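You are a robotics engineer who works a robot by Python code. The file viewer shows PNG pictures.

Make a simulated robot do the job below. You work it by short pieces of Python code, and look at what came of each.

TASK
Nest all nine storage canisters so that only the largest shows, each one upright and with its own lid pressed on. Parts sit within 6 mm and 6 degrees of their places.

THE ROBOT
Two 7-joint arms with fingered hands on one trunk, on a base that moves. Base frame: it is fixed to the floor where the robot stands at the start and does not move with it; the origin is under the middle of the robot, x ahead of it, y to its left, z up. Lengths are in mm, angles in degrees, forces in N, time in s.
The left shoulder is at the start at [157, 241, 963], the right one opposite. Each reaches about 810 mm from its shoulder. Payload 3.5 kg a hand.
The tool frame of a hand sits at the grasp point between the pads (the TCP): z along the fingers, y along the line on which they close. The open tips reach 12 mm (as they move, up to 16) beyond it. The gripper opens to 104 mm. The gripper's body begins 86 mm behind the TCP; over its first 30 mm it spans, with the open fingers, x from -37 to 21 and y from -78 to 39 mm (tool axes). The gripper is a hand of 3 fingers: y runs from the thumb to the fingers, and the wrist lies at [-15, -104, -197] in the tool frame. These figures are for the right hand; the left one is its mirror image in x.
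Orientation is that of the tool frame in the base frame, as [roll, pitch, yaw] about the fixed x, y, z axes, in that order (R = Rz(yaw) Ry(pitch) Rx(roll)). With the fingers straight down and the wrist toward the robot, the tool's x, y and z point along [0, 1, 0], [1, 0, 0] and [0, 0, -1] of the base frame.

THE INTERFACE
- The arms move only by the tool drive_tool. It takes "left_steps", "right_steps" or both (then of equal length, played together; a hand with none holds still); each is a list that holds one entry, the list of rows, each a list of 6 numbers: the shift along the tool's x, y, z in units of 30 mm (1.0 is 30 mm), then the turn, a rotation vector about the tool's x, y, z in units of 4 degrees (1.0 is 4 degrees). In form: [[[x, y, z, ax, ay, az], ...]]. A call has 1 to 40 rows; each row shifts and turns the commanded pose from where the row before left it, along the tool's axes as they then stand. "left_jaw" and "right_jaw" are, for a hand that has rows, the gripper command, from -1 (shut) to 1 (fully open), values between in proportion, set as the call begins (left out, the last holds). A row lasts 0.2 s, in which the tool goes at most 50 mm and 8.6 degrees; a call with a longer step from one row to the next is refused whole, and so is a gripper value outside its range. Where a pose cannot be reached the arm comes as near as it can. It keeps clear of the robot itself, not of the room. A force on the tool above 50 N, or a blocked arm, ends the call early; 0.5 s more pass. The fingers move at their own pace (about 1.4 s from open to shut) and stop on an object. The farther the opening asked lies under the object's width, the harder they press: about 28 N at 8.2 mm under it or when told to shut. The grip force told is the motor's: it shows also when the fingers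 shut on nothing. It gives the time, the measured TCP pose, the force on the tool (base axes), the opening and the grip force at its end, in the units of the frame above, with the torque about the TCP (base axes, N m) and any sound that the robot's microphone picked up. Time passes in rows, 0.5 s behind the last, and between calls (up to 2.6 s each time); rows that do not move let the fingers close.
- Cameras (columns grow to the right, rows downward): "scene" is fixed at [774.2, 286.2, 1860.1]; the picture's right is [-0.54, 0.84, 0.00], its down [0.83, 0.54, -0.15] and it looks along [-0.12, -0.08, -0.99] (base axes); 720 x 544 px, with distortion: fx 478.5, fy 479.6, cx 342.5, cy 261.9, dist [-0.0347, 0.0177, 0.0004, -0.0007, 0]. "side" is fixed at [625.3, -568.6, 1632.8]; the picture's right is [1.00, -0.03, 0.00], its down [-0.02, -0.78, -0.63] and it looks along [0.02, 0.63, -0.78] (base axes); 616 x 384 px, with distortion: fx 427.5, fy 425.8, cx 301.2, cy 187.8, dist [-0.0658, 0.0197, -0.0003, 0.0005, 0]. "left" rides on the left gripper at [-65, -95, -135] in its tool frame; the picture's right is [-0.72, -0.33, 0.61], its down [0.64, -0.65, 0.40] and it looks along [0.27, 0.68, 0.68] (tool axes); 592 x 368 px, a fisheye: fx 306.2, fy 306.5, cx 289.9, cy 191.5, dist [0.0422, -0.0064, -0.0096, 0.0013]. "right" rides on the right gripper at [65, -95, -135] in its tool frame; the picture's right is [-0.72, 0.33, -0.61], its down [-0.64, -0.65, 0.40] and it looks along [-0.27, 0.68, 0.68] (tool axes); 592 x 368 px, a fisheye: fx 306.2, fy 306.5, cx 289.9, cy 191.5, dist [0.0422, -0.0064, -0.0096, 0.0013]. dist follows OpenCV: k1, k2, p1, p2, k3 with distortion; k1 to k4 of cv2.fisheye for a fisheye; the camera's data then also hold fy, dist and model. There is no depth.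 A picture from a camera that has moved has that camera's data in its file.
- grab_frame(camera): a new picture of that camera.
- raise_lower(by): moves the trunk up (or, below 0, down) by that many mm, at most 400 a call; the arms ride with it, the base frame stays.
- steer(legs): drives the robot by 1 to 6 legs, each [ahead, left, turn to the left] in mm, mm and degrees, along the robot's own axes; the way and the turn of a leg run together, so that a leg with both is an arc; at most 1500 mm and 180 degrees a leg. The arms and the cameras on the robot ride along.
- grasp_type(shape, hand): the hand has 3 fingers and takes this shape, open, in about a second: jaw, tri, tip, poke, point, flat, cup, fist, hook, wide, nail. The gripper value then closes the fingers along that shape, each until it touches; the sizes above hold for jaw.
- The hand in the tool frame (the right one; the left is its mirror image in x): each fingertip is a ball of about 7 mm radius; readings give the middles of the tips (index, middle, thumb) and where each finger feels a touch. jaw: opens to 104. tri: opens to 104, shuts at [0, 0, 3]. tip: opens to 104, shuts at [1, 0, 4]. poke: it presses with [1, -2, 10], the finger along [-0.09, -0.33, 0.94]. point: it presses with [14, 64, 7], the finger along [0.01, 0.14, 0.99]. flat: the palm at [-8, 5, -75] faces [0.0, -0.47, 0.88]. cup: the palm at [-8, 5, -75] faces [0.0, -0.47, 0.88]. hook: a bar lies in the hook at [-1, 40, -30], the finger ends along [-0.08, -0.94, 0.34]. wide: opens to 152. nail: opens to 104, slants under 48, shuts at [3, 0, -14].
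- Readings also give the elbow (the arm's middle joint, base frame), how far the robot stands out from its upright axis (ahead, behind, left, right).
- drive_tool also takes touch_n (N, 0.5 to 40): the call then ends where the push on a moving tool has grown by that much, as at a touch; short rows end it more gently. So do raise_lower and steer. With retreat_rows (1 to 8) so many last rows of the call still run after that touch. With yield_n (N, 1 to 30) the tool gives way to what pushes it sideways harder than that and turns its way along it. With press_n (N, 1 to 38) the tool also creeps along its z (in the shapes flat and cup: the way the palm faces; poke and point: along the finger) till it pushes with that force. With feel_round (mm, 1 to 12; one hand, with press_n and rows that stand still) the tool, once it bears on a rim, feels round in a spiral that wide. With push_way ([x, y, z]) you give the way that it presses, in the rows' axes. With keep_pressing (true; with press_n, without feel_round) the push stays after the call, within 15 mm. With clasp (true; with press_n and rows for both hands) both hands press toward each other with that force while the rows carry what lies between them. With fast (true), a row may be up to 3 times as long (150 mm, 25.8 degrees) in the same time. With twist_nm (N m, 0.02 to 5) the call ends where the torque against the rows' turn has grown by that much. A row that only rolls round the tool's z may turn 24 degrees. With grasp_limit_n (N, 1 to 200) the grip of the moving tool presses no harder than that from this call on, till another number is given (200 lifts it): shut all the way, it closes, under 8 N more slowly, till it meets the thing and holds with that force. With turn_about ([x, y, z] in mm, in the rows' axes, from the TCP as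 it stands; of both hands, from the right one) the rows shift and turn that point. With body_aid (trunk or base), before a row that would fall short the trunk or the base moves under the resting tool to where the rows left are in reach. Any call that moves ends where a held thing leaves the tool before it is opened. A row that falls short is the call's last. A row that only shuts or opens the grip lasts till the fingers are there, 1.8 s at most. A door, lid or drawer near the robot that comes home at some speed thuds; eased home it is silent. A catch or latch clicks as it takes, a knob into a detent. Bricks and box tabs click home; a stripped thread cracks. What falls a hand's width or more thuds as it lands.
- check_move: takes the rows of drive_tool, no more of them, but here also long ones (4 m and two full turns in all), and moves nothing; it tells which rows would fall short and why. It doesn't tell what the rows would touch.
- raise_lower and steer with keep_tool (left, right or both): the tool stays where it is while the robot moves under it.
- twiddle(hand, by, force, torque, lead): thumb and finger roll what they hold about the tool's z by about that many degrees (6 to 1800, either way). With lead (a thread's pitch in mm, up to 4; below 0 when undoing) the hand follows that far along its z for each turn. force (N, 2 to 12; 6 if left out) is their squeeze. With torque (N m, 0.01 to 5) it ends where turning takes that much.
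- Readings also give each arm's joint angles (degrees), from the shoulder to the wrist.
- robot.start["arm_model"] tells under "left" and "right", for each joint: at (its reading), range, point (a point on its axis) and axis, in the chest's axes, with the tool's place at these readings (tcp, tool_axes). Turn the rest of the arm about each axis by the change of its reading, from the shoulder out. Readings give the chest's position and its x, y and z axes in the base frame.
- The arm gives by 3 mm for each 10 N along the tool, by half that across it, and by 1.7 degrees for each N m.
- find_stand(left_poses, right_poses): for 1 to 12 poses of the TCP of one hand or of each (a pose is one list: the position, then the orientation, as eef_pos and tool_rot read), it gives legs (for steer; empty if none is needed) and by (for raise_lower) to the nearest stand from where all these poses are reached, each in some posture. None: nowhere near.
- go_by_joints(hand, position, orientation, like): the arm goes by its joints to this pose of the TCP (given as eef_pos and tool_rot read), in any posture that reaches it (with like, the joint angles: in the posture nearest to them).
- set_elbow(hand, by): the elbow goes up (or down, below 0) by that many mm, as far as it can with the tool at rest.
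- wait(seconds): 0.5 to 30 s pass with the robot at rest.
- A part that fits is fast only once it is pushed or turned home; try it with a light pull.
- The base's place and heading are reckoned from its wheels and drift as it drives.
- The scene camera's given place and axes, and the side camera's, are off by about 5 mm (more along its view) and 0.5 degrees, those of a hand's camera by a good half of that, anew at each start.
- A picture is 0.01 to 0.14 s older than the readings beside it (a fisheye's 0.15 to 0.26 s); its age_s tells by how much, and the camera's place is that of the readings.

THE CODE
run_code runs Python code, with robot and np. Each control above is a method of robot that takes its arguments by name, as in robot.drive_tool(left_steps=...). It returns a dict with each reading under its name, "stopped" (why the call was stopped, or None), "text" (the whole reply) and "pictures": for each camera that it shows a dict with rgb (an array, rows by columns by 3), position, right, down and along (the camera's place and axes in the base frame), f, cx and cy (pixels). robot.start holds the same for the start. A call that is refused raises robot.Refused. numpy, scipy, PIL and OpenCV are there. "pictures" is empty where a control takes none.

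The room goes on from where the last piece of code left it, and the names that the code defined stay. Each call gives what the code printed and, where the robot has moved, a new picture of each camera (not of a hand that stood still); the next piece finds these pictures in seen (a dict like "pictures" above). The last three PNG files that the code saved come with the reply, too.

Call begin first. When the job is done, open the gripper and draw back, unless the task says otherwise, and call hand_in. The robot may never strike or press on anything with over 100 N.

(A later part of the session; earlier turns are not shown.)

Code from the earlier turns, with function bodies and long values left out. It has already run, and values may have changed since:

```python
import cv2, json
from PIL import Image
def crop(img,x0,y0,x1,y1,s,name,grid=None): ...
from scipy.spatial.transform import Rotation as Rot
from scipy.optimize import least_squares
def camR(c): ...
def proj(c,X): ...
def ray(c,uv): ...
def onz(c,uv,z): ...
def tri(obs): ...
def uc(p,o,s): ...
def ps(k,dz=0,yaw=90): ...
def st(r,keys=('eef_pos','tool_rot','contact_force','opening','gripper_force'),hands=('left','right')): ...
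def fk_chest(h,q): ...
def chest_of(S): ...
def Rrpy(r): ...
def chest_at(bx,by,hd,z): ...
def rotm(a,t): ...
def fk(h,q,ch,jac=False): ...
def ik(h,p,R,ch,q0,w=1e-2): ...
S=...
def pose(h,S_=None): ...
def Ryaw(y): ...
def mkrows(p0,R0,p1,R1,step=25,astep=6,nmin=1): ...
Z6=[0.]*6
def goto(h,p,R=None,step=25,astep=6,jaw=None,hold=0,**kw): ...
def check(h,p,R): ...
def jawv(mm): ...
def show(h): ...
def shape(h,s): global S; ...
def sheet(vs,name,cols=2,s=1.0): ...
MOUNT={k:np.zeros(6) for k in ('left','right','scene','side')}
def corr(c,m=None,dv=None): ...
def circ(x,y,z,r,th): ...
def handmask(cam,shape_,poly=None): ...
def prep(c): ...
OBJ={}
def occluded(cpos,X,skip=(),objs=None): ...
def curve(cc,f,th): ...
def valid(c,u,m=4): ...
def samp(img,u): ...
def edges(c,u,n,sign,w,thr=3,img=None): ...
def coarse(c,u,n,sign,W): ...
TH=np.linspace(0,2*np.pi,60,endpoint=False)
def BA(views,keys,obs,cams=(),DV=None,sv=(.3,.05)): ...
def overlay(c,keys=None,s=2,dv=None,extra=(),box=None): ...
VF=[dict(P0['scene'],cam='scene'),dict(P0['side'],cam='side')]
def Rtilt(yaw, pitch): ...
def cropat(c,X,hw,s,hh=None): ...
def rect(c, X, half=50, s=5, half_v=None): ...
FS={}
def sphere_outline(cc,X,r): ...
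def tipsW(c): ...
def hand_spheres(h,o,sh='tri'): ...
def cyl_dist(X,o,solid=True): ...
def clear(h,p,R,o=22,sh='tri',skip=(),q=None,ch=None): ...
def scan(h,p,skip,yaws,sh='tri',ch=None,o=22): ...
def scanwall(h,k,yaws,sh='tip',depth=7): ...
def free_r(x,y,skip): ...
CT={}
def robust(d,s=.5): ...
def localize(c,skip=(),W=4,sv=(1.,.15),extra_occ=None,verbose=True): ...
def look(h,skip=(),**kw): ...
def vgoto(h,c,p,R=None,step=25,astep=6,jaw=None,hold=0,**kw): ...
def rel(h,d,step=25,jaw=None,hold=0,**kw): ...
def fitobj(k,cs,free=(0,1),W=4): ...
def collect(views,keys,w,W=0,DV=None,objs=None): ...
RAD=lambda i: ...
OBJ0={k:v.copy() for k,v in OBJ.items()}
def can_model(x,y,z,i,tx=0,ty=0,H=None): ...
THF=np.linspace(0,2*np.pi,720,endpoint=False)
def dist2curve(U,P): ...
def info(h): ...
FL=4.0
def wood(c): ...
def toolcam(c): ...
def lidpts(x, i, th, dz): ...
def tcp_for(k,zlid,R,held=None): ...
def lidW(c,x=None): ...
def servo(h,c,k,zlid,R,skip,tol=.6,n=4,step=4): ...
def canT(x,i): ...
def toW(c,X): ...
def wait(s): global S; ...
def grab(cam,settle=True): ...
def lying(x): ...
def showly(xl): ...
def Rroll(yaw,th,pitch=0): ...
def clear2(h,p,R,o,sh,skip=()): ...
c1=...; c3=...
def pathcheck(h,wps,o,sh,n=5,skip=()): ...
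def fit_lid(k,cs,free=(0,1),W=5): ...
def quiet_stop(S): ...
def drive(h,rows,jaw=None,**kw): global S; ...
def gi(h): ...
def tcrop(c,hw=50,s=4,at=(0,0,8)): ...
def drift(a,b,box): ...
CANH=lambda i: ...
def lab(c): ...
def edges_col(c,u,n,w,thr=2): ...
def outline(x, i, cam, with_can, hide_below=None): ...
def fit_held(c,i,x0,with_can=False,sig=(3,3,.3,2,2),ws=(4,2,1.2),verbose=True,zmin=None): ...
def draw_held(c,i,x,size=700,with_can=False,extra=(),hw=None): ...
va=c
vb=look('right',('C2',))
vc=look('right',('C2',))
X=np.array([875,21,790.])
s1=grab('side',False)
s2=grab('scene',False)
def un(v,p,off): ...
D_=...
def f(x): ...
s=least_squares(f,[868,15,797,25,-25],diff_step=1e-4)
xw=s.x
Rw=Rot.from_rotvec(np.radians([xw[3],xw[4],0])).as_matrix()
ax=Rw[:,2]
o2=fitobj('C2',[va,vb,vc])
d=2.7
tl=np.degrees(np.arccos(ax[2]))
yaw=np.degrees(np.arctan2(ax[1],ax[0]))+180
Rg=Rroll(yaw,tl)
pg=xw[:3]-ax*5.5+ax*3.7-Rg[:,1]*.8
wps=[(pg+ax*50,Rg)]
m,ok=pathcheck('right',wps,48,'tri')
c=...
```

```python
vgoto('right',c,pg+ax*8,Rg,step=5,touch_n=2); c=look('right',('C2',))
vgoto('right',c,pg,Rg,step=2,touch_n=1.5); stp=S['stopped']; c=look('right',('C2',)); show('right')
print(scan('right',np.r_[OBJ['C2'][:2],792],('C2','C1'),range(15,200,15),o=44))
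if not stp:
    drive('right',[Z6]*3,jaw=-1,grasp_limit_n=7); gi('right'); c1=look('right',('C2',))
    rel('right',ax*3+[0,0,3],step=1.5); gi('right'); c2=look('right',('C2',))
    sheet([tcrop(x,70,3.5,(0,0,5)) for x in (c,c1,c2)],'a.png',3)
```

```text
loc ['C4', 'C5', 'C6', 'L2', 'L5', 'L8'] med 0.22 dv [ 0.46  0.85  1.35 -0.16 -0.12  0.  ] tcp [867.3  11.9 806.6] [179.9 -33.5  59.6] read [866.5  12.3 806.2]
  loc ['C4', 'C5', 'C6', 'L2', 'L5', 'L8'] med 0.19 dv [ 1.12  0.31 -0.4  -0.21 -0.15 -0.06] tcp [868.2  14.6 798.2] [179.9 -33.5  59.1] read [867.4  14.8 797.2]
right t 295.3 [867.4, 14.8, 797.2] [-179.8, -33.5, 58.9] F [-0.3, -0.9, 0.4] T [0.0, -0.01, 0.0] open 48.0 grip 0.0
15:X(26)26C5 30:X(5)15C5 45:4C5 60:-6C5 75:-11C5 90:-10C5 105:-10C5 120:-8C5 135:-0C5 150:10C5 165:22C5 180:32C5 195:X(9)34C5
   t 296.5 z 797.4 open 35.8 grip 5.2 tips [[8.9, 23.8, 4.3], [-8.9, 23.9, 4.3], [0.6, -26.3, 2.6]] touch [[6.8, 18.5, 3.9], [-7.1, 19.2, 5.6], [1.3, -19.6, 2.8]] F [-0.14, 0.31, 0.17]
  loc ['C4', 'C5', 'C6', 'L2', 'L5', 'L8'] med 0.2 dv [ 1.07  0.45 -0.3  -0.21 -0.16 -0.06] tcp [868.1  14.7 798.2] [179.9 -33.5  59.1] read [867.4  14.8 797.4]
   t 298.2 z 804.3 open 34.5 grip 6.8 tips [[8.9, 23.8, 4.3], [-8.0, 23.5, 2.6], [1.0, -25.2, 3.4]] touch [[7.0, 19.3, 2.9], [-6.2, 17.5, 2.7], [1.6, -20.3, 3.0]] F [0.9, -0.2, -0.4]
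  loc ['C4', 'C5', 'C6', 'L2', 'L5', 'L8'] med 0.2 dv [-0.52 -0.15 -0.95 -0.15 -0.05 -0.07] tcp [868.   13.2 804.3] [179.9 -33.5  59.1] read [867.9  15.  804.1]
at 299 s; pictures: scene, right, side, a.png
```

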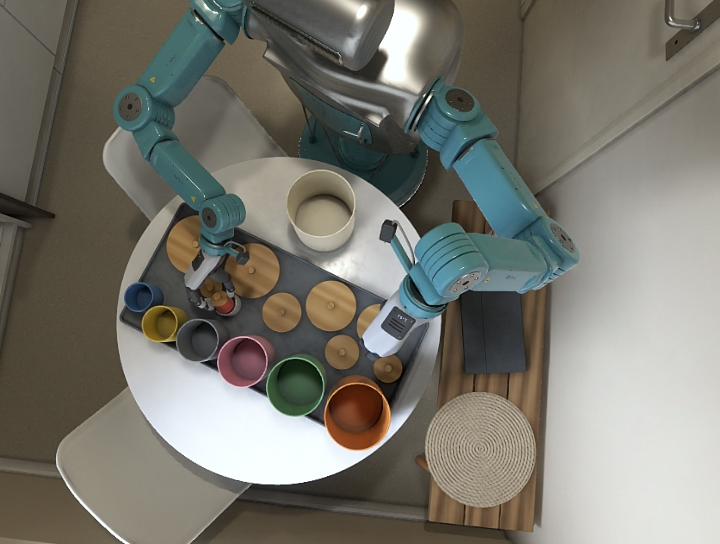

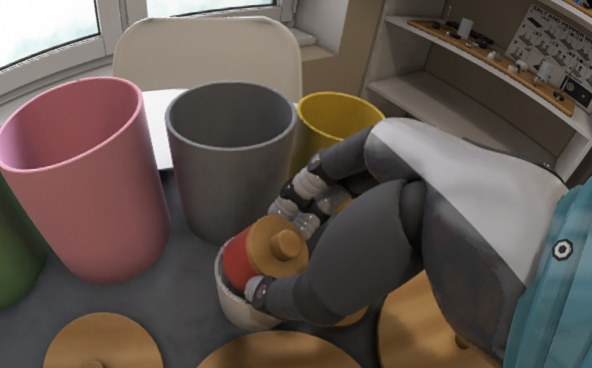

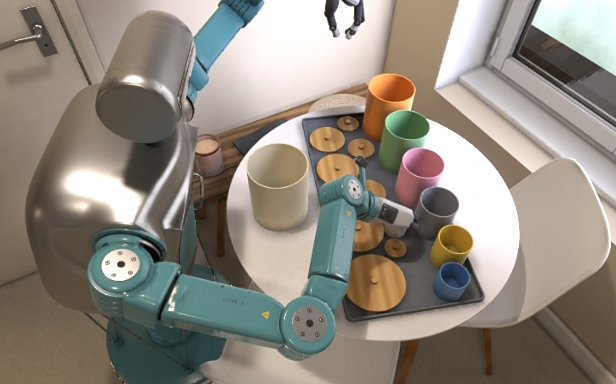

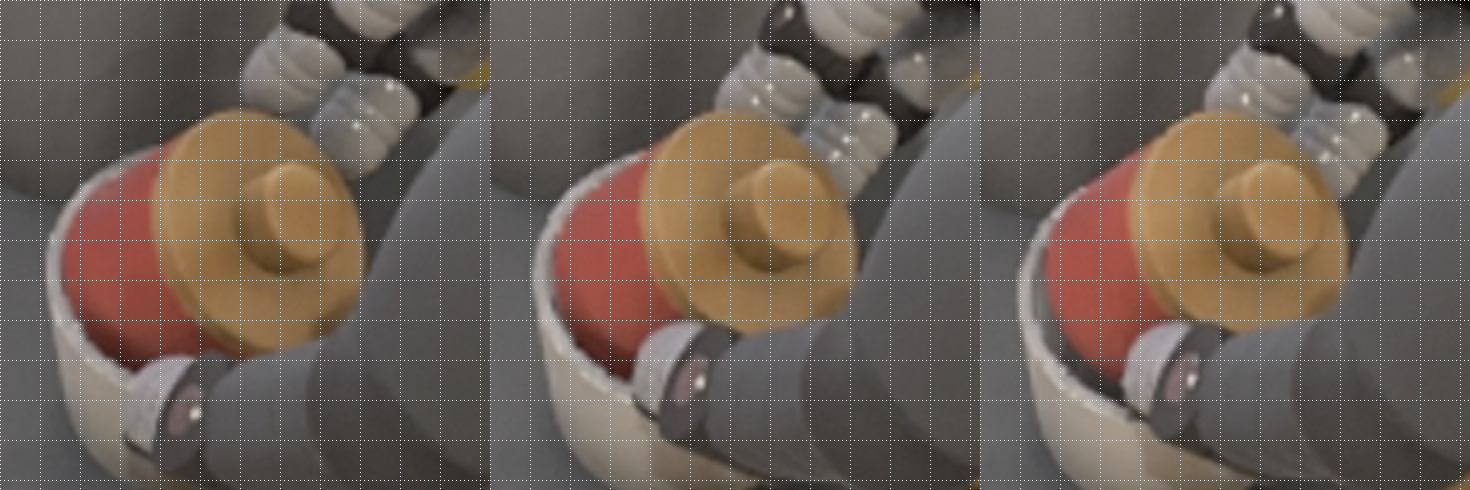

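```python
PALM={'right':[(592,185),(560,170),(470,130),(385,116),(364,130),(360,140),(364,180),(335,205),(312,240),(302,270),(305,320),(335,332),(385,298),(425,274),(434,310),(490,368),(592,368)]}
PALM['left']=[(586-x if x<592 else 0,y) for x,y in PALM['right']]
def dynmask(c,fingers=True):
    h=c['cam']; tc=toolcam(c); m=np.zeros(c['rgb'].shape[:2],np.uint8); cv2.fillPoly(m,[np.array(PALM[h],np.int32)],1)
    T=c['tips']; sg=1 if h=='right' else -1; L=[]
    def link(p,q,r0,r1):
        for t in np.linspace(0,1,6): L.append((np.array(p)*(1-t)+np.array(q)*t,r0*(1-t)+r1*t))
    th=T[2]; a=-th[1]-15
    if th[2]<-8: ip=th+[0,-25,-3]
    else: ip=th+[0,-10+min(a,45)*.2,-22]
    link(th,ip,9.5,10.5); link(ip,(0,-35-a*.55,-52),10.5,13.5); link((0,-35-a*.55,-52),(0,-35,-95),17,22)
    if fingers:
        for f,mx in ((T[0],15),(T[1],-8)):
            if f[2]<-30: continue
            b=f[1]-15; dip=f+([0,18,-2] if f[2]<-8 else [sg*1,10-b*.1,-15]); pip=np.array([f[0]*.5+sg*mx*.5,(48 if f[2]<-8 else 34)+b*.7,-37])
            link(f,dip,8,9); link(dip,pip,9,10); link(pip,(sg*mx,30,-85),10,12)
    for p,r in L:
        u=proj(tc,p)[0]; cv2.circle(m,(int(round(u[0])),int(round(u[1]))),int(np.ceil(r*310/np.linalg.norm(p-tc['position'])))+1,1,-1)
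    return m
def prep(c):
    if 'lum' not in c:
        f=c['rgb'].astype(float); c['lum']=f@[.3,.55,.15]; c['mask']=dynmask(c) if 'tips' in c else handmask(c['cam'],f.shape)
    return c
def fit_held(c,i,x0,with_can=False,sig=(3,3,.3,2,2),ws=(4,2,1.2),verbose=True,zmin=None,fingers=True):
    prep(c); tc=toolcam(c); m=dict(c); m['mask']=dynmask(c,fingers); x=np.array(x0,float); x0=x.copy()
    for w in ws:
        th,dz,kind=outline(x,i,c['cam'],with_can)
        if zmin is not None: k=dz<zmin; th,dz,kind=th[k],dz[k],kind[k]
        u=proj(tc,lidpts(x,i,th,dz)); t=proj(tc,lidpts(x,i,th+1e-3*(kind==0),dz+.1*(kind==1)))-u; t/=np.linalg.norm(t,axis=1)[:,None]; n=np.stack([t[:,1],-t[:,0]],1)
        ok=valid(m,u); e,g=edges_col(c,u[ok],n[ok],w); th,dz,e,n=th[ok][g],dz[ok][g],e[g],n[ok][g]
        s=least_squares(lambda y:np.r_[robust(((proj(tc,lidpts(y,i,th,dz))-e)*n).sum(1)),(y-x0)/np.array(sig)],x); x=s.x
    if verbose: print('  held',x.round(2),'bottom',lidpts(x,i,TH,FL+CANH(i)).mean(0).round(1) if with_can else '','n',len(e),'of',ok.sum(),'med',np.median(np.abs(s.fun[:-5])).round(2))
    c['held_e']=e; return x
p0=pose('right')[0]
wps=[(p0+ax*14+[0,0,20],Rg),((858,8,838),Rroll(110,10)),((868,20,830),165)]
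m,ok=pathcheck('right',wps,36,'tri',skip=('C2',))
if ok and m>5:
    for p,R in wps: goto('right',p,R,step=8,astep=5); gi('right')
    c=look('right',('C2',)); HELD=fit_held(c,1,[0,0,-1.8,0,0],True,sig=(3,3,2,5,5),fingers=False)
    o=OBJ['C2']; im=c['rgb'].copy(); im[c['mask']>0]//=2
    Image.fromarray(draw_held(c,1,HELD,800,True,[circ(*o[:3],o[4],TH)],hw=85)).save('a.png'); Image.fromarray(im).save('b.png')
```

```text
[((19.4, 'C5', 0), 0), ((20.5, 'C5', 0), 0), ((16.6, 'C5', 0), 0)] ['every row is in reach']
   t 300.1 z 834.8 open 35.9 grip 6.6 tips [[8.9, 23.8, 4.3], [-9.3, 22.7, 3.6], [0.6, -25.1, 1.9]] touch [[7.1, 19.1, 3.0], [-6.0, 17.9, 3.4], [0.3, -19.9, 1.9]] F [-1.0, 0.2, -1.0]
   t 302.9 z 837.9 open 35.3 grip 6.5 tips [[8.9, 23.8, 4.3], [-9.3, 22.7, 3.6], [0.2, -24.6, 3.7]] touch [[7.3, 19.4, 2.7], [-6.0, 17.4, 3.4], [1.1, -20.4, 3.6]] F [-0.6, -0.2, -0.4]
   t 305.8 z 831.3 open 35.3 grip 6.7 tips [[8.9, 23.8, 4.3], [-9.3, 22.7, 3.6], [0.2, -24.6, 3.7]] touch [[7.1, 19.0, 2.3], [-6.6, 18.0, 3.1], [1.1, -20.6, 3.2]] F [0.2, 0.9, 0.5]
  loc ['C6', 'C7', 'C8', 'L2', 'L3', 'L4', 'L5', 'L6', 'L7', 'L8', 'L9'] med 0.13 dv [-1.41  0.52 -1.02  0.01  0.1  -0.14] tcp [869.8  17.6 830.9] [180.    0.3 164.7] read [870.9  18.5 831.1]
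  held [ 0.9   0.59 -2.83  1.96 -1.  ] bottom [ 0.3 -0.5 29.7] n 121 of 121 med 0.15
at 306 s; pictures: scene, right, side, a.png, b.png
```

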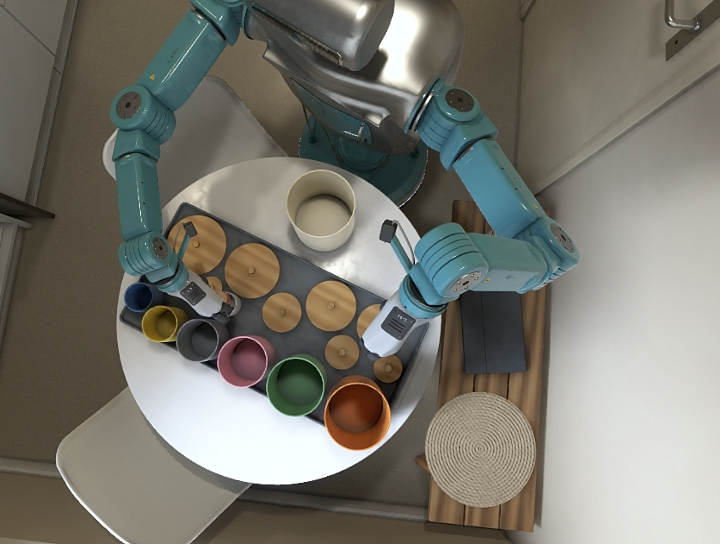

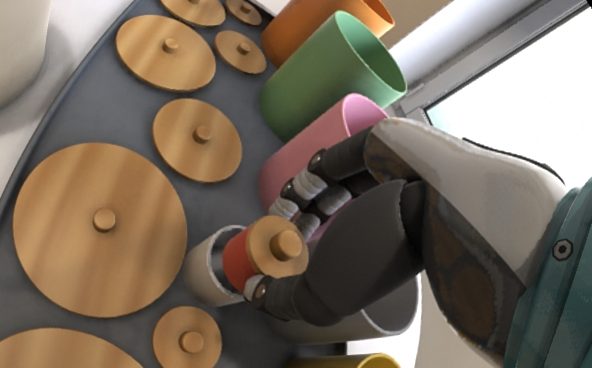

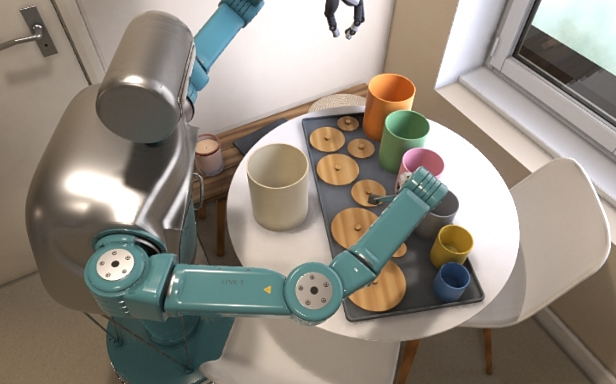

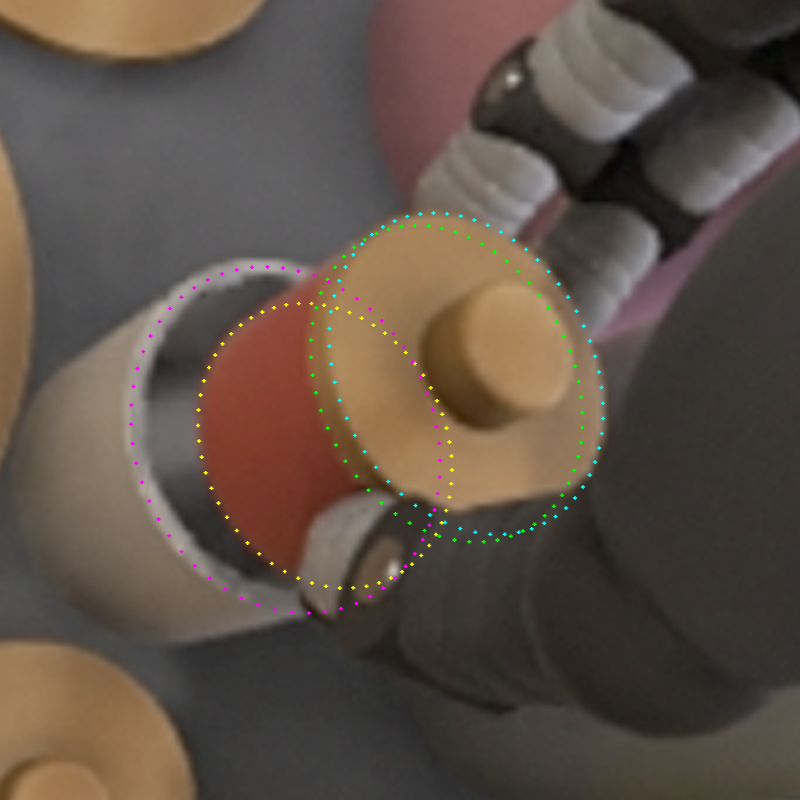

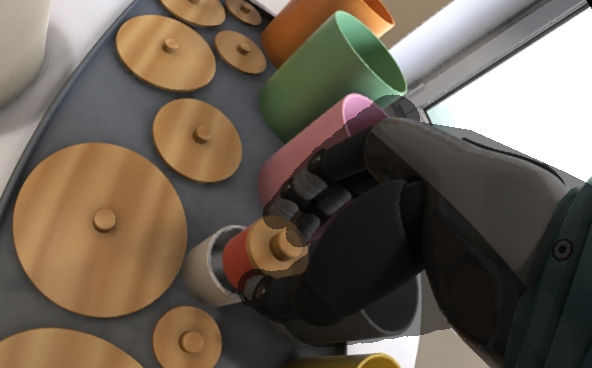

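```python
def mask_held(c,i,x,with_can):
    prep(c); tc=toolcam(c); U=proj(tc,np.concatenate([lidpts(x,i,TH,dz) for dz in (0,FL+(CANH(i) if with_can else 4))]))
    m=np.zeros_like(c['mask']); cv2.fillConvexPoly(m,cv2.convexHull(np.round(U).astype(np.int32)),1); c['mask']=c['mask']|cv2.dilate(m,np.ones((7,7),np.uint8))
mask_held(c,1,HELD,True); OBJ['C2']=fitobj('C2',[c]); o=OBJ['C2']; yaw=165
mid=HELD.copy(); mid[:2]=lidpts(HELD,1,TH,25).mean(0)[:2]; HELD0=HELD; HELD=mid
c=servo('right',c,'C2',o[2]+FL+CANH(1)+5,yaw,('C2',),tol=.8)
a=draw_held(c,1,HELD0,700,True,[circ(*o[:3],o[4],TH)],hw=85)
vgoto('right',c,np.r_[tcp_for('C2',0,yaw)[:2],o[2]+7],yaw,step=1.5,touch_n=1.5); gi('right'); c=look('right',('C2',)); print('lid top over rim',lidW(c)-o[:3])
sheet([a,draw_held(c,1,HELD0,700,False,[circ(*o[:3],o[4],TH)],hw=85)],'a.png')
```

```text
fit C2 [871.71  24.42 782.67  23.47  26.2 ] was [873.02  23.97 782.67] n 53 med 0.2
  err [-0.43 -0.25 -0.75] rot [-179.67   -0.06  165.15] F [-0.25, -0.14, -0.01]
   !! stopped in row 18 (right hand): the force on the tool changed by as much as was asked []
   t 312.1 z 794.8 open 35.5 grip 6.8 tips [[8.9, 23.8, 4.3], [-9.3, 22.7, 3.6], [0.2, -24.6, 3.7]] touch [[7.1, 18.9, 2.8], [-8.5, 19.2, 5.2], [0.8, -19.6, 3.1]] F [-0.5, 0.2, 0.8]
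  loc ['C6', 'C7', 'C8', 'L2', 'L3', 'L4', 'L5', 'L7', 'L8'] med 0.14 dv [-1.66 -0.33 -0.8  -0.07  0.1  -0.14] tcp [871.6  25.  794.7] [180.   -0.3 165.2] read [873.3  25.3 795.7]
lid top over rim [-0.65491449  0.40627177 14.90411783]
at 313 s; pictures: scene, right, side, a.png
```

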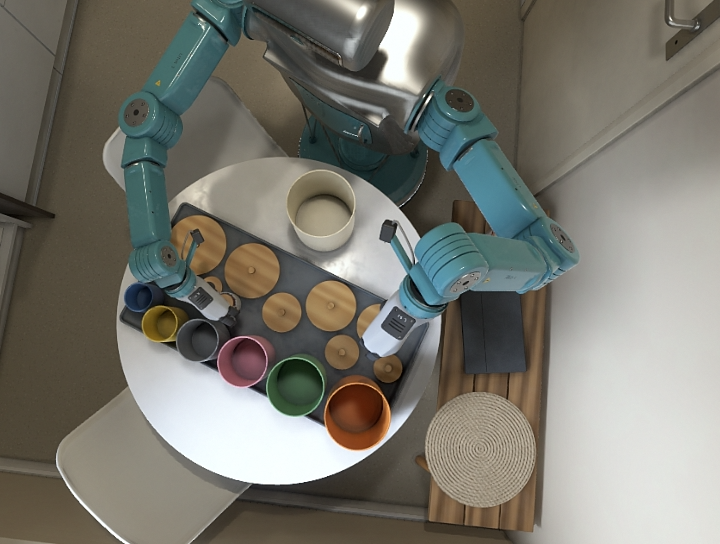

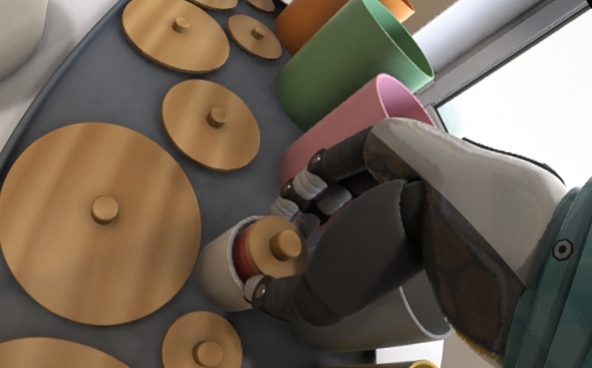

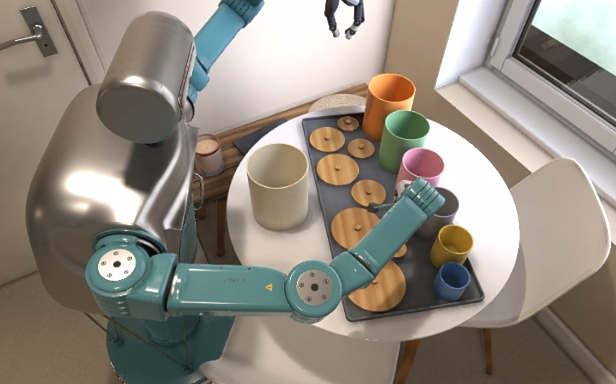

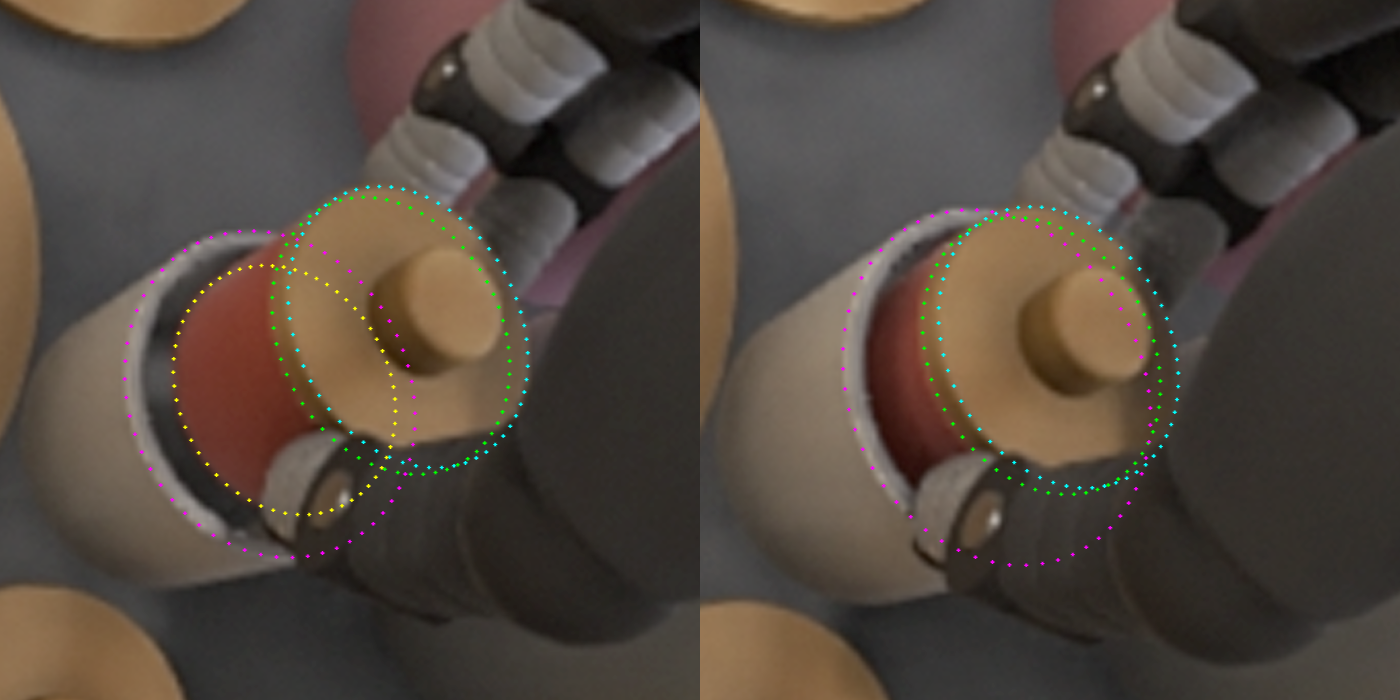

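```python
rel('right',(0,0,.8),step=1)
drive('right',[Z6]*4,jaw=jawv(44)); gi('right')
rel('right',(0,0,25),step=8); goto('right',(900,40,865),150)
c=look('right',('C2',)); OBJ['C2']=fitobj('C2',[c]); a=c
goto('right',(905,-50,860),100); c=look('right',('C2',)); OBJ['C2']=fitobj('C2',[a,c]); o=OBJ['C2']
sheet([cropat(v,o[:3],50,6) for v in (a,c)],'a.png')
```

```text
t 314.6 z 795.7 open 42.8 grip 0.1 tips [[8.4, 29.8, 3.4], [-7.7, 28.8, 3.2], [-0.8, -29.9, 3.0]] touch None F [0.05, -0.03, 0.18]
  loc ['C6', 'C7', 'L2', 'L3', 'L4', 'L5', 'L6', 'L7', 'L8'] med 0.13 dv [-0.69  0.88 -0.31  0.07  0.02 -0.11] tcp [898.4  37.9 863. ] [179.8  -0.4 149.8] read [898.7  38.5 863.1]
  fit C2 [872.69  23.88 782.67  23.47  26.2 ] was [871.71  24.42 782.67] n 119 med 0.19
  loc ['C4', 'C5', 'C6', 'L2', 'L5', 'L8'] med 0.13 dv [-0.19  0.3   0.69  0.05  0.09 -0.  ] tcp [905.1 -49.6 860.5] [-179.9   -0.   100. ] read [904.7 -48.7 860.8]
  fit C2 [872.7   23.9  782.67  23.47  26.2 ] was [872.69  23.88 782.67] n 239 med 0.2
at 320 s; pictures: scene, right, side, a.png
```

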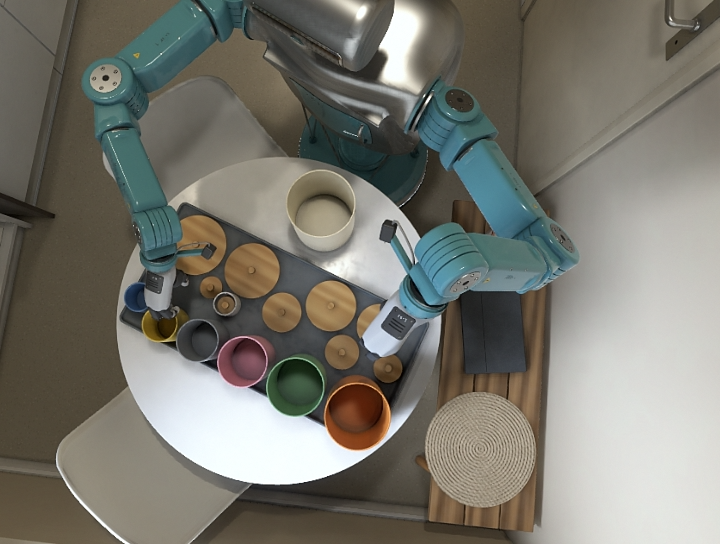

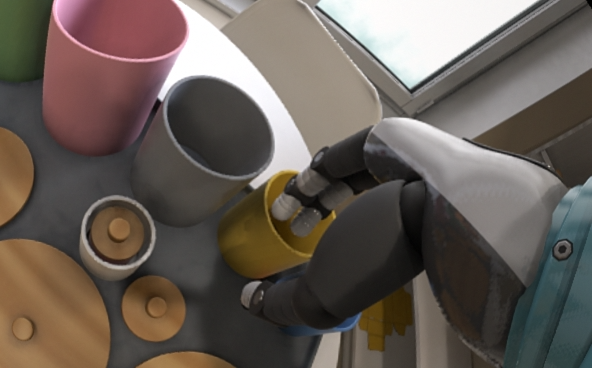

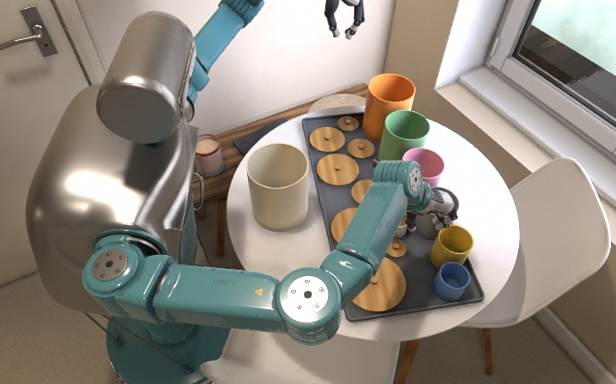

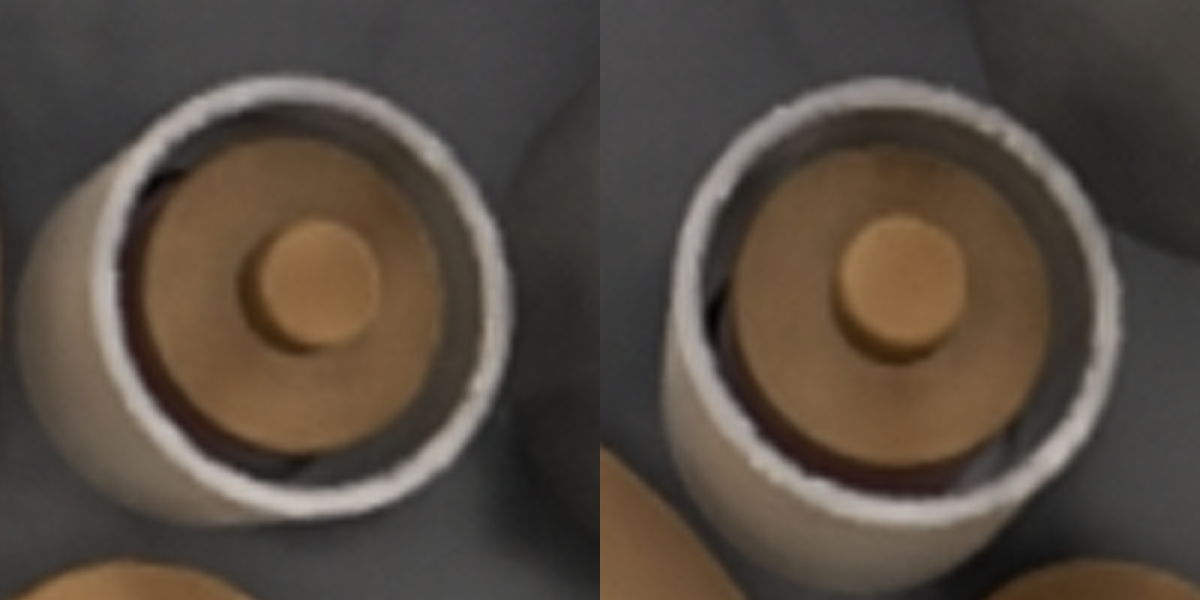

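```python
def fit_inner(cs,i,ko,x0=None,free_tilt=True,verbose=True):
    o=OBJ[ko]; x=np.array([o[0],o[1],o[2]-11,0,0.]) if x0 is None else np.array(x0,float); xi=x.copy()
    P=lambda y,th,r=RAD(i),dz=0:y[:3]+circ(0,0,dz,r,th)@cv2.Rodrigues(np.radians([y[3],y[4],0.]))[0].T
    for w in (5,2.5,1.2):
        ob=[]
        for v in cs:
            cc=v['cc']
            for r,dz,sg in ((RAD(i),0,1),(7.5,8.5,.6)):
                if dz and w>2: continue
                u,n=curve(cc,lambda th:P(x,th,r,dz),TH); Xp=P(x,TH,r,dz); d=cc['position']-Xp; t=(o[2]-Xp[:,2])/d[:,2]
                vis=(np.linalg.norm((Xp+t[:,None]*d)[:,:2]-o[:2],axis=1)<o[3]-(1.5 if w<3 else 0))&valid(v,u)
                if dz==0 and w>2: e,g=edges(v,u[vis],n[vis],-1,w,2,wood(v))
                else: e,g=edges(v,u[vis],n[vis],-1,w,1.5)
                ob.append((cc,TH[vis][g],r,dz,e[g],n[vis][g],sg))
        s=least_squares(lambda y:np.concatenate([sg*robust(((proj(cc,P(y,th,r,dz))-e)*n).sum(1)) for cc,th,r,dz,e,n,sg in ob if len(th)]+[(y-xi)/[10,10,5,3,3]]),x); x=s.x
    if verbose: print('  inner',i,'offset',(x[:3]-o[:3]).round(2),'tilt',x[3:].round(1),'n',len(s.fun),'med',np.median(np.abs(s.fun)).round(2))
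    ims=[]
    for v in cs:
        u=proj(v['cc'],o[:3])[0]; hw=RAD(i+1)*310/np.linalg.norm(o[:3]-v['cc']['position'])+12; sc_=300/hw
        M=np.array([[sc_,0,300-u[0]*sc_],[0,sc_,300-u[1]*sc_]]); im=cv2.warpAffine(v['rgb'],M,(600,600),flags=cv2.INTER_CUBIC)
        for X_ in (P(x,TH),P(x,TH[::3],7.5,8.5),circ(*o[:3],o[4],TH)):
            for q in proj(v['cc'],X_): cv2.circle(im,tuple(np.round((M@[q[0],q[1],1])*4).astype(int).tolist()),5,(0,255,255),-1,cv2.LINE_AA,2)
        ims.append(im)
    sheet(ims,'inner.png',len(ims)); return x
INNER={1:fit_inner([a,c],1,'C2')-np.r_[OBJ['C2'][:3],0,0]}
```

```text
inner 1 offset [  2.72   1.74 -11.75] tilt [ 0.2 -0.2] n 245 med 0.12
at 320 s; pictures: inner.png
```

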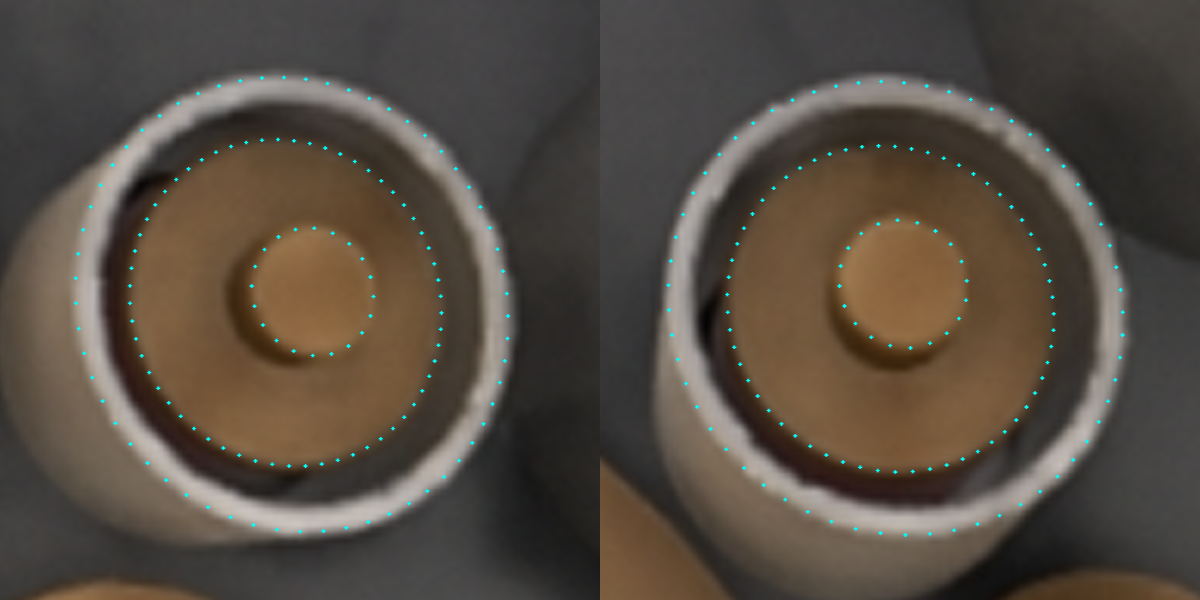

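```python
ims=[]
for key in (('nail',15),('nail',26),('tip',15),('tip',26)):
    cl,cr=FS[key]; z=10 if key[0]=='nail' else -3
    im=rect(cl,cr['tcp'][0]+[0,0,z],35,10,22); im=(255*(im/255.)**.8).astype(np.uint8)
    for g in range(0,im.shape[0],50): im[g+20,::5]=255 if g+20<im.shape[0] else 0
    ims.append(im)
sheet(ims,'a.png',2)
```

```text
at 320 s; pictures: a.png
```

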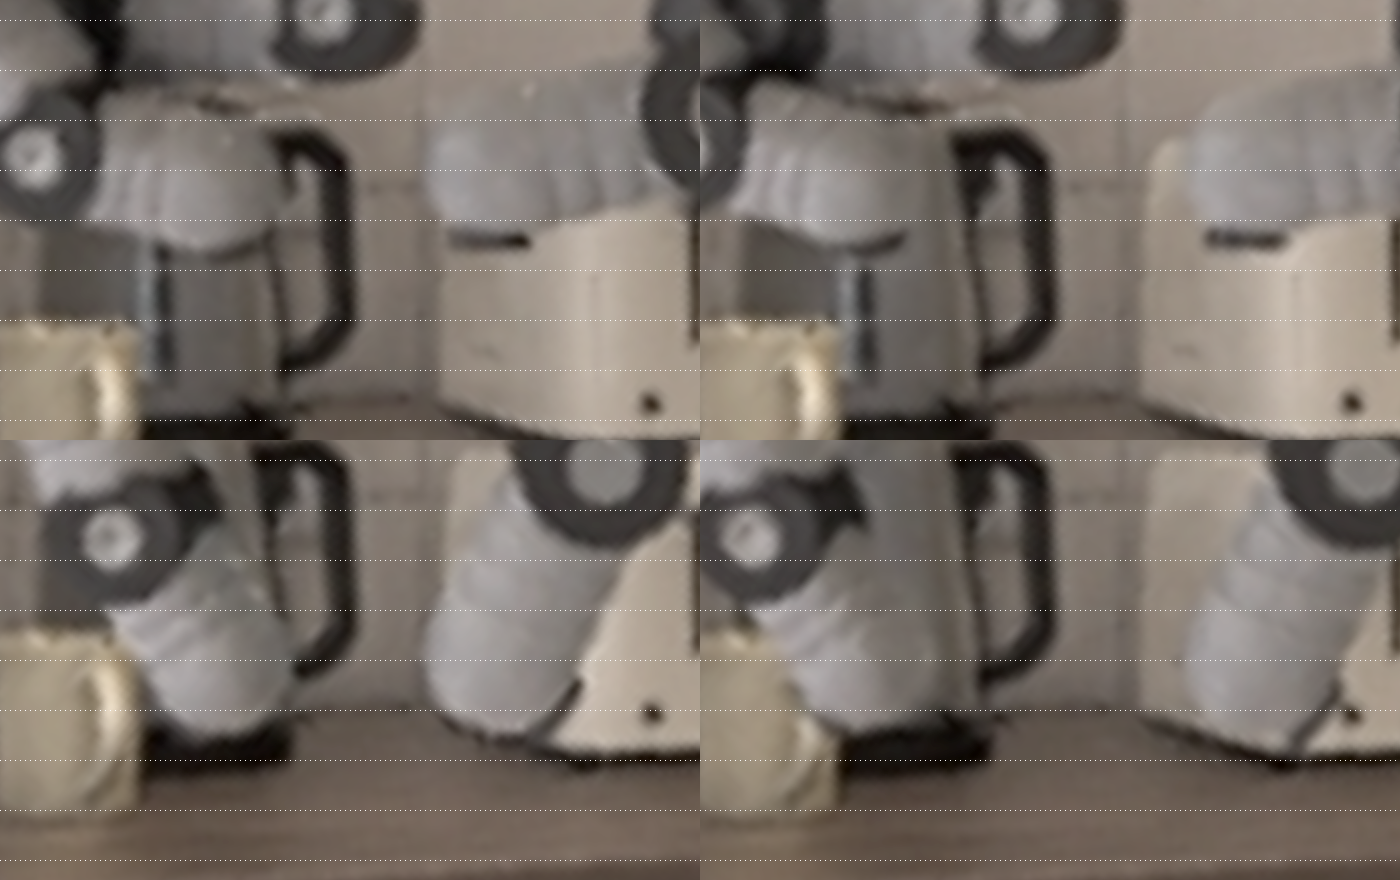

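```python
def hand_spheres(h,o,sh='tri'):
    a=(o-15)/2; L=[]
    def link(p,q,r0,r1,n=4):
        for t in np.linspace(0,1,n): L.append(list(np.array(p)*(1-t)+np.array(q)*t)+[r0*(1-t)+r1*t])
    if sh=='nail':
        P=[(2,15+a,-14),(4,33+a,-16),(9,48+a*.8,-37),(15,30,-85)]
        link(P[0],P[1],7,7.5); link(P[1],P[2],7.5,9); link(P[2],P[3],9,11)
        link((2,-14-a,-15),(0,-39-a,-20),7.5,9); link((0,-39-a,-20),(0,-44-a*.6,-56),9,12); link((0,-42-a*.5,-68),(0,-35,-95),18,22)
    else:
        for xs in ([(9,11,13,15),(-9,-9,-9,-8)] if sh!='tip' else [(0,3,7,15)]):
            P=[(xs[0],15+a,4),(xs[1],25+a*.88,-11),(xs[2],34+a*.7,-37),(xs[3],30,-85)]
            link(P[0],P[1],7,8.5); link(P[1],P[2],8.5,9.5); link(P[2],P[3],9.5,11)
        link((0,-15-a,3),(0,-25-a*.8,-18),8,9.5); link((0,-25-a*.8,-18),(0,-35-a*.5,-52),9.5,12); link((0,-33-a*.4,-66),(0,-35,-95),18,22)
    if sh in('tip','nail'): link((-9,22,-37),(-8,30,-85),9.5,11); link((-9,22,-34),(-9,0,-34),9,9)
    link((-8,15,-108),(-12,-60,-112),28,28); link((-15,-70,-145),(-15,-104,-197),48,58); link((65,-95,-135),(65,-110,-155),22,22,2); link((65,-105,-150),(10,-80,-150),10,10)
    L=np.array(L,float)
    if h=='left': L[:,0]*=-1
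    return L
NZ=-6.3  # lid top in the tool frame when the nails stand on it
print('L2',scan('right',OBJ['L2'][:3]+[0,0,NZ],('C1',),range(30,190,15),'nail'))
print('C2',scan('right',OBJ['C2'][:3]+[0,0,FL+NZ],('C1','C2'),range(30,190,15),'nail'))
shape('right','nail'); drive('right',[Z6],jaw=jawv(24)); gi('right')
yaw=85; o=OBJ['L2']; pg=o[:3]-Ryaw(yaw)@[2.4,0,NZ]
goto('right',pg+[0,0,70],yaw); c=look('right'); fit_lid('L2',[c]); o=OBJ['L2']; pg=o[:3]-Ryaw(yaw)@[2.4,0,NZ]
vgoto('right',c,pg+[0,0,14],yaw,step=10,touch_n=2); c=look('right',('L2',))
Image.fromarray(overlay(c,['L2'],6,dv=c['dv'],box=(190,160,350,330))).save('a.png')
```

```text
L2 30:0C2 45:12C2 60:20C2 75:24C2 90:22C5 105:13C2 120:2C2 135:-10C2 150:-18C2 165:-22C2 180:-15C2
C2 30:X(8)18C5 45:6C5 60:-4C5 75:-12C5 90:-14C5 105:-8C5 120:2C5 135:12C5 150:16C5 165:22C5 180:28C5
   t 323.0 z 860.8 open 24.7 grip 0.0 tips [[2.3, 18.5, -14.0], [-8.2, -4.0, -46.0], [2.4, -21.1, -15.2]] touch None F [0.02, 0.1, 0.01]
  loc ['C2', 'C4', 'C5', 'L2', 'L5', 'L8'] med 0.19 dv [-0.08  0.85 -0.21 -0.13 -0.14  0.04] tcp [864.4 -38.  808.1] [179.6  -0.2  85.1] read [865.2 -37.9 809. ]
  fit L2 [862.95 -34.25 744.37  26.21] was [862.85 -34.29 744.37] n 50 med 0.15
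  loc ['C2', 'C4', 'C5', 'L5', 'L8'] med 0.23 dv [ 0.48  1.42  0.05 -0.1  -0.19 -0.  ] tcp [862.1 -36.1 751.3] [-180.     0.2   85. ] read [862.5 -36.2 752.2]
at 328 s; pictures: scene, right, side, a.png
```

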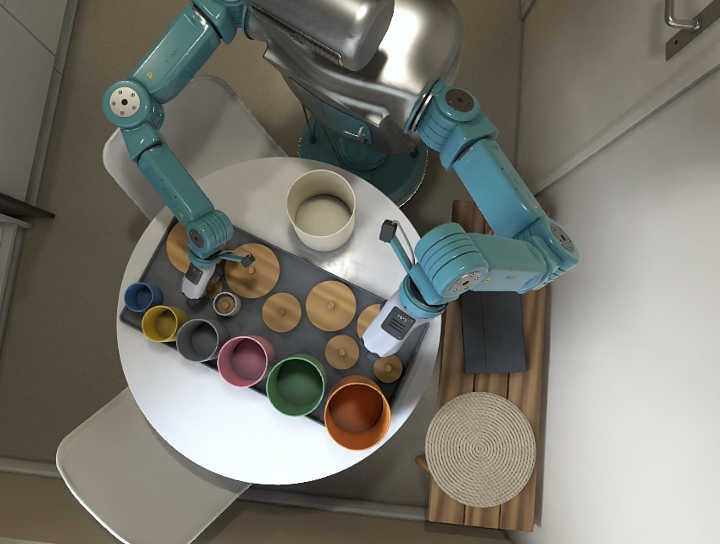

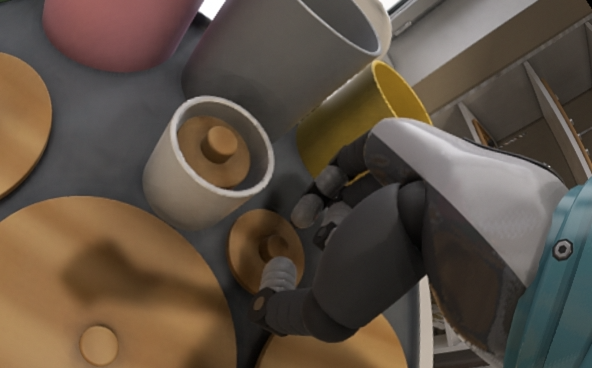

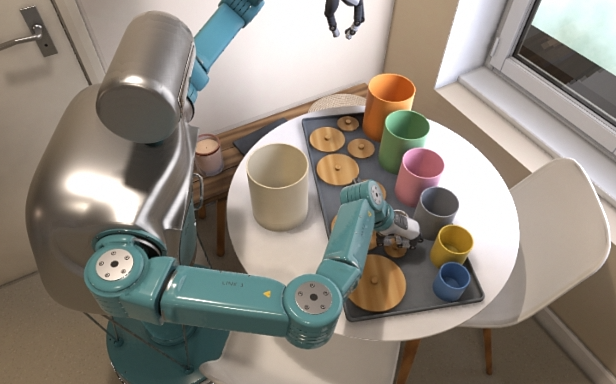

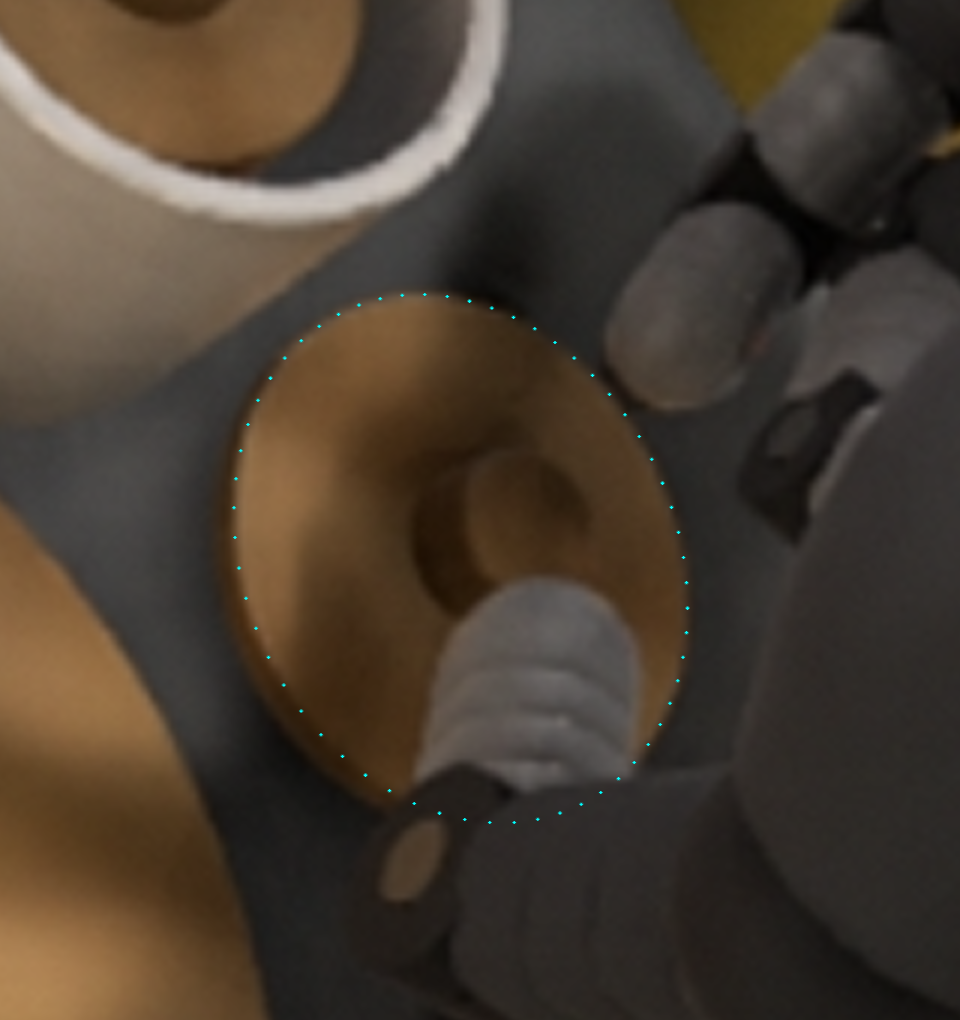

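```python
vgoto('right',c,pg+[0,0,3],yaw,step=4,touch_n=2); c=look('right',('L2',))
vgoto('right',c,pg+[0,0,-2.5],yaw,step=.7,touch_n=1.5); c=look('right',('L2',)); gi('right'); print('lid top in tool',c['vis'][1].T@(o[:3]-c['vis'][0]))
fr=[c]
drive('right',[Z6]*3,press_n=3)
drive('right',[Z6]*8,jaw=-1,grasp_limit_n=12,press_n=3); gi('right'); c=look('right',('L2',)); fr.append(c); x0=c['vis'][1].T@(o[:3]-c['vis'][0]); print('lid top in tool',x0)
rel('right',(0,0,6),step=1); gi('right'); fr.append(look('right',('L2',)))
HELD=fit_held(fr[-1],2,np.r_[x0,0,0])
for i in range(3): wait(10); gi('right'); fr.append(grab('right',False)); fit_held(fr[-1],2,HELD)
sheet([tcrop(x,60,4,(0,0,-8)) for x in fr],'a.png',3)
```

```text
loc ['C2', 'C4', 'C5', 'L5', 'L8'] med 0.24 dv [-1.47 -0.08 -0.46 -0.16 -0.1  -0.04] tcp [862.4 -36.8 741.4] [-180.     0.2   85. ] read [862.3 -36.6 742.1]
   !! stopped in row 9 (right hand): the force on the tool changed by as much as was asked []
  loc ['C2', 'C4', 'C5', 'L5', 'L8'] med 0.24 dv [-0.27  1.67  1.13 -0.09 -0.17 -0.08] tcp [862.1 -37.3 738.1] [180.    0.2  85. ] read [862.5 -36.9 737.7]
   t 332.4 z 737.7 open 23.8 grip 0.0 tips [[2.3, 18.5, -14.0], [-8.2, -4.0, -46.0], [2.7, -19.3, -15.5]] touch [[5.7, 15.1, -7.0], None, None] F [-0.16, -0.36, 1.51]
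lid top in tool [ 3.10042167  0.61012688 -6.23494306]
   t 335.2 z 738.4 open 10.5 grip 12.0 tips [[2.6, 10.9, -14.0], [-9.2, -4.0, -55.7], [3.3, -15.2, -14.9]] touch [[2.6, 8.1, -9.2], None, [3.4, -8.9, -13.9]] F [0.01, -0.02, 3.32]
  loc ['C2', 'C4', 'C5', 'L5', 'L8'] med 0.23 dv [-0.94  1.51 -0.82 -0.09 -0.1  -0.06] tcp [861.8 -36.7 737.6] [179.9   0.2  85. ] read [860.6 -36.6 738.4]
lid top in tool [ 2.52434007  0.92803614 -6.74208968]
   t 337.1 z 743.0 open 9.6 grip 12.6 tips [[4.2, 10.8, -13.7], [-9.1, -2.6, -58.9], [2.1, -14.1, -15.4]] touch [[3.5, 7.4, -9.7], None, [1.8, -8.6, -12.1]] F [0.5, 0.5, -0.8]
  loc ['C2', 'C4', 'C5', 'L5', 'L8'] med 0.21 dv [-0.66 -0.17  0.77 -0.15 -0.17 -0.08] tcp [861.8 -37.6 742.3] [-180.     0.2   85. ] read [862.1 -36.9 743. ]
  held [ 3.11 -1.48 -6.68  2.07  0.15] bottom  n 53 of 53 med 0.17
   t 347.6 z 742.9 open 9.8 grip 12.0 tips [[2.6, 11.2, -13.7], [-9.1, -2.6, -58.9], [2.3, -15.0, -15.1]] touch [[2.7, 5.3, -10.1], None, [3.1, -9.4, -12.9]] F [0.0, 0.01, -0.16]
  held [ 3.14 -1.43 -6.68  1.4   0.06] bottom  n 54 of 54 med 0.12
   t 357.6 z 742.9 open 10.3 grip 9.0 tips [[2.6, 11.2, -13.7], [-9.1, -2.6, -58.9], [2.3, -15.0, -15.1]] touch [[3.3, 6.6, -11.1], None, [2.0, -9.3, -12.9]] F [0.0, -0.02, -0.06]
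  held [ 3.05 -1.6  -6.69  0.8   0.29] bottom  n 54 of 54 med 0.13
   t 367.6 z 742.9 open 10.2 grip 11.6 tips [[4.0, 11.4, -14.0], [-9.1, -2.6, -58.9], [3.3, -14.2, -14.6]] touch [[3.7, 6.0, -9.2], None, [2.6, -8.9, -12.9]] F [-0.01, 0.04, -0.09]
  held [ 3.65 -1.39 -6.67  1.8   0.92] bottom  n 53 of 55 med 0.11
at 368 s; pictures: scene, right, side, a.png
```

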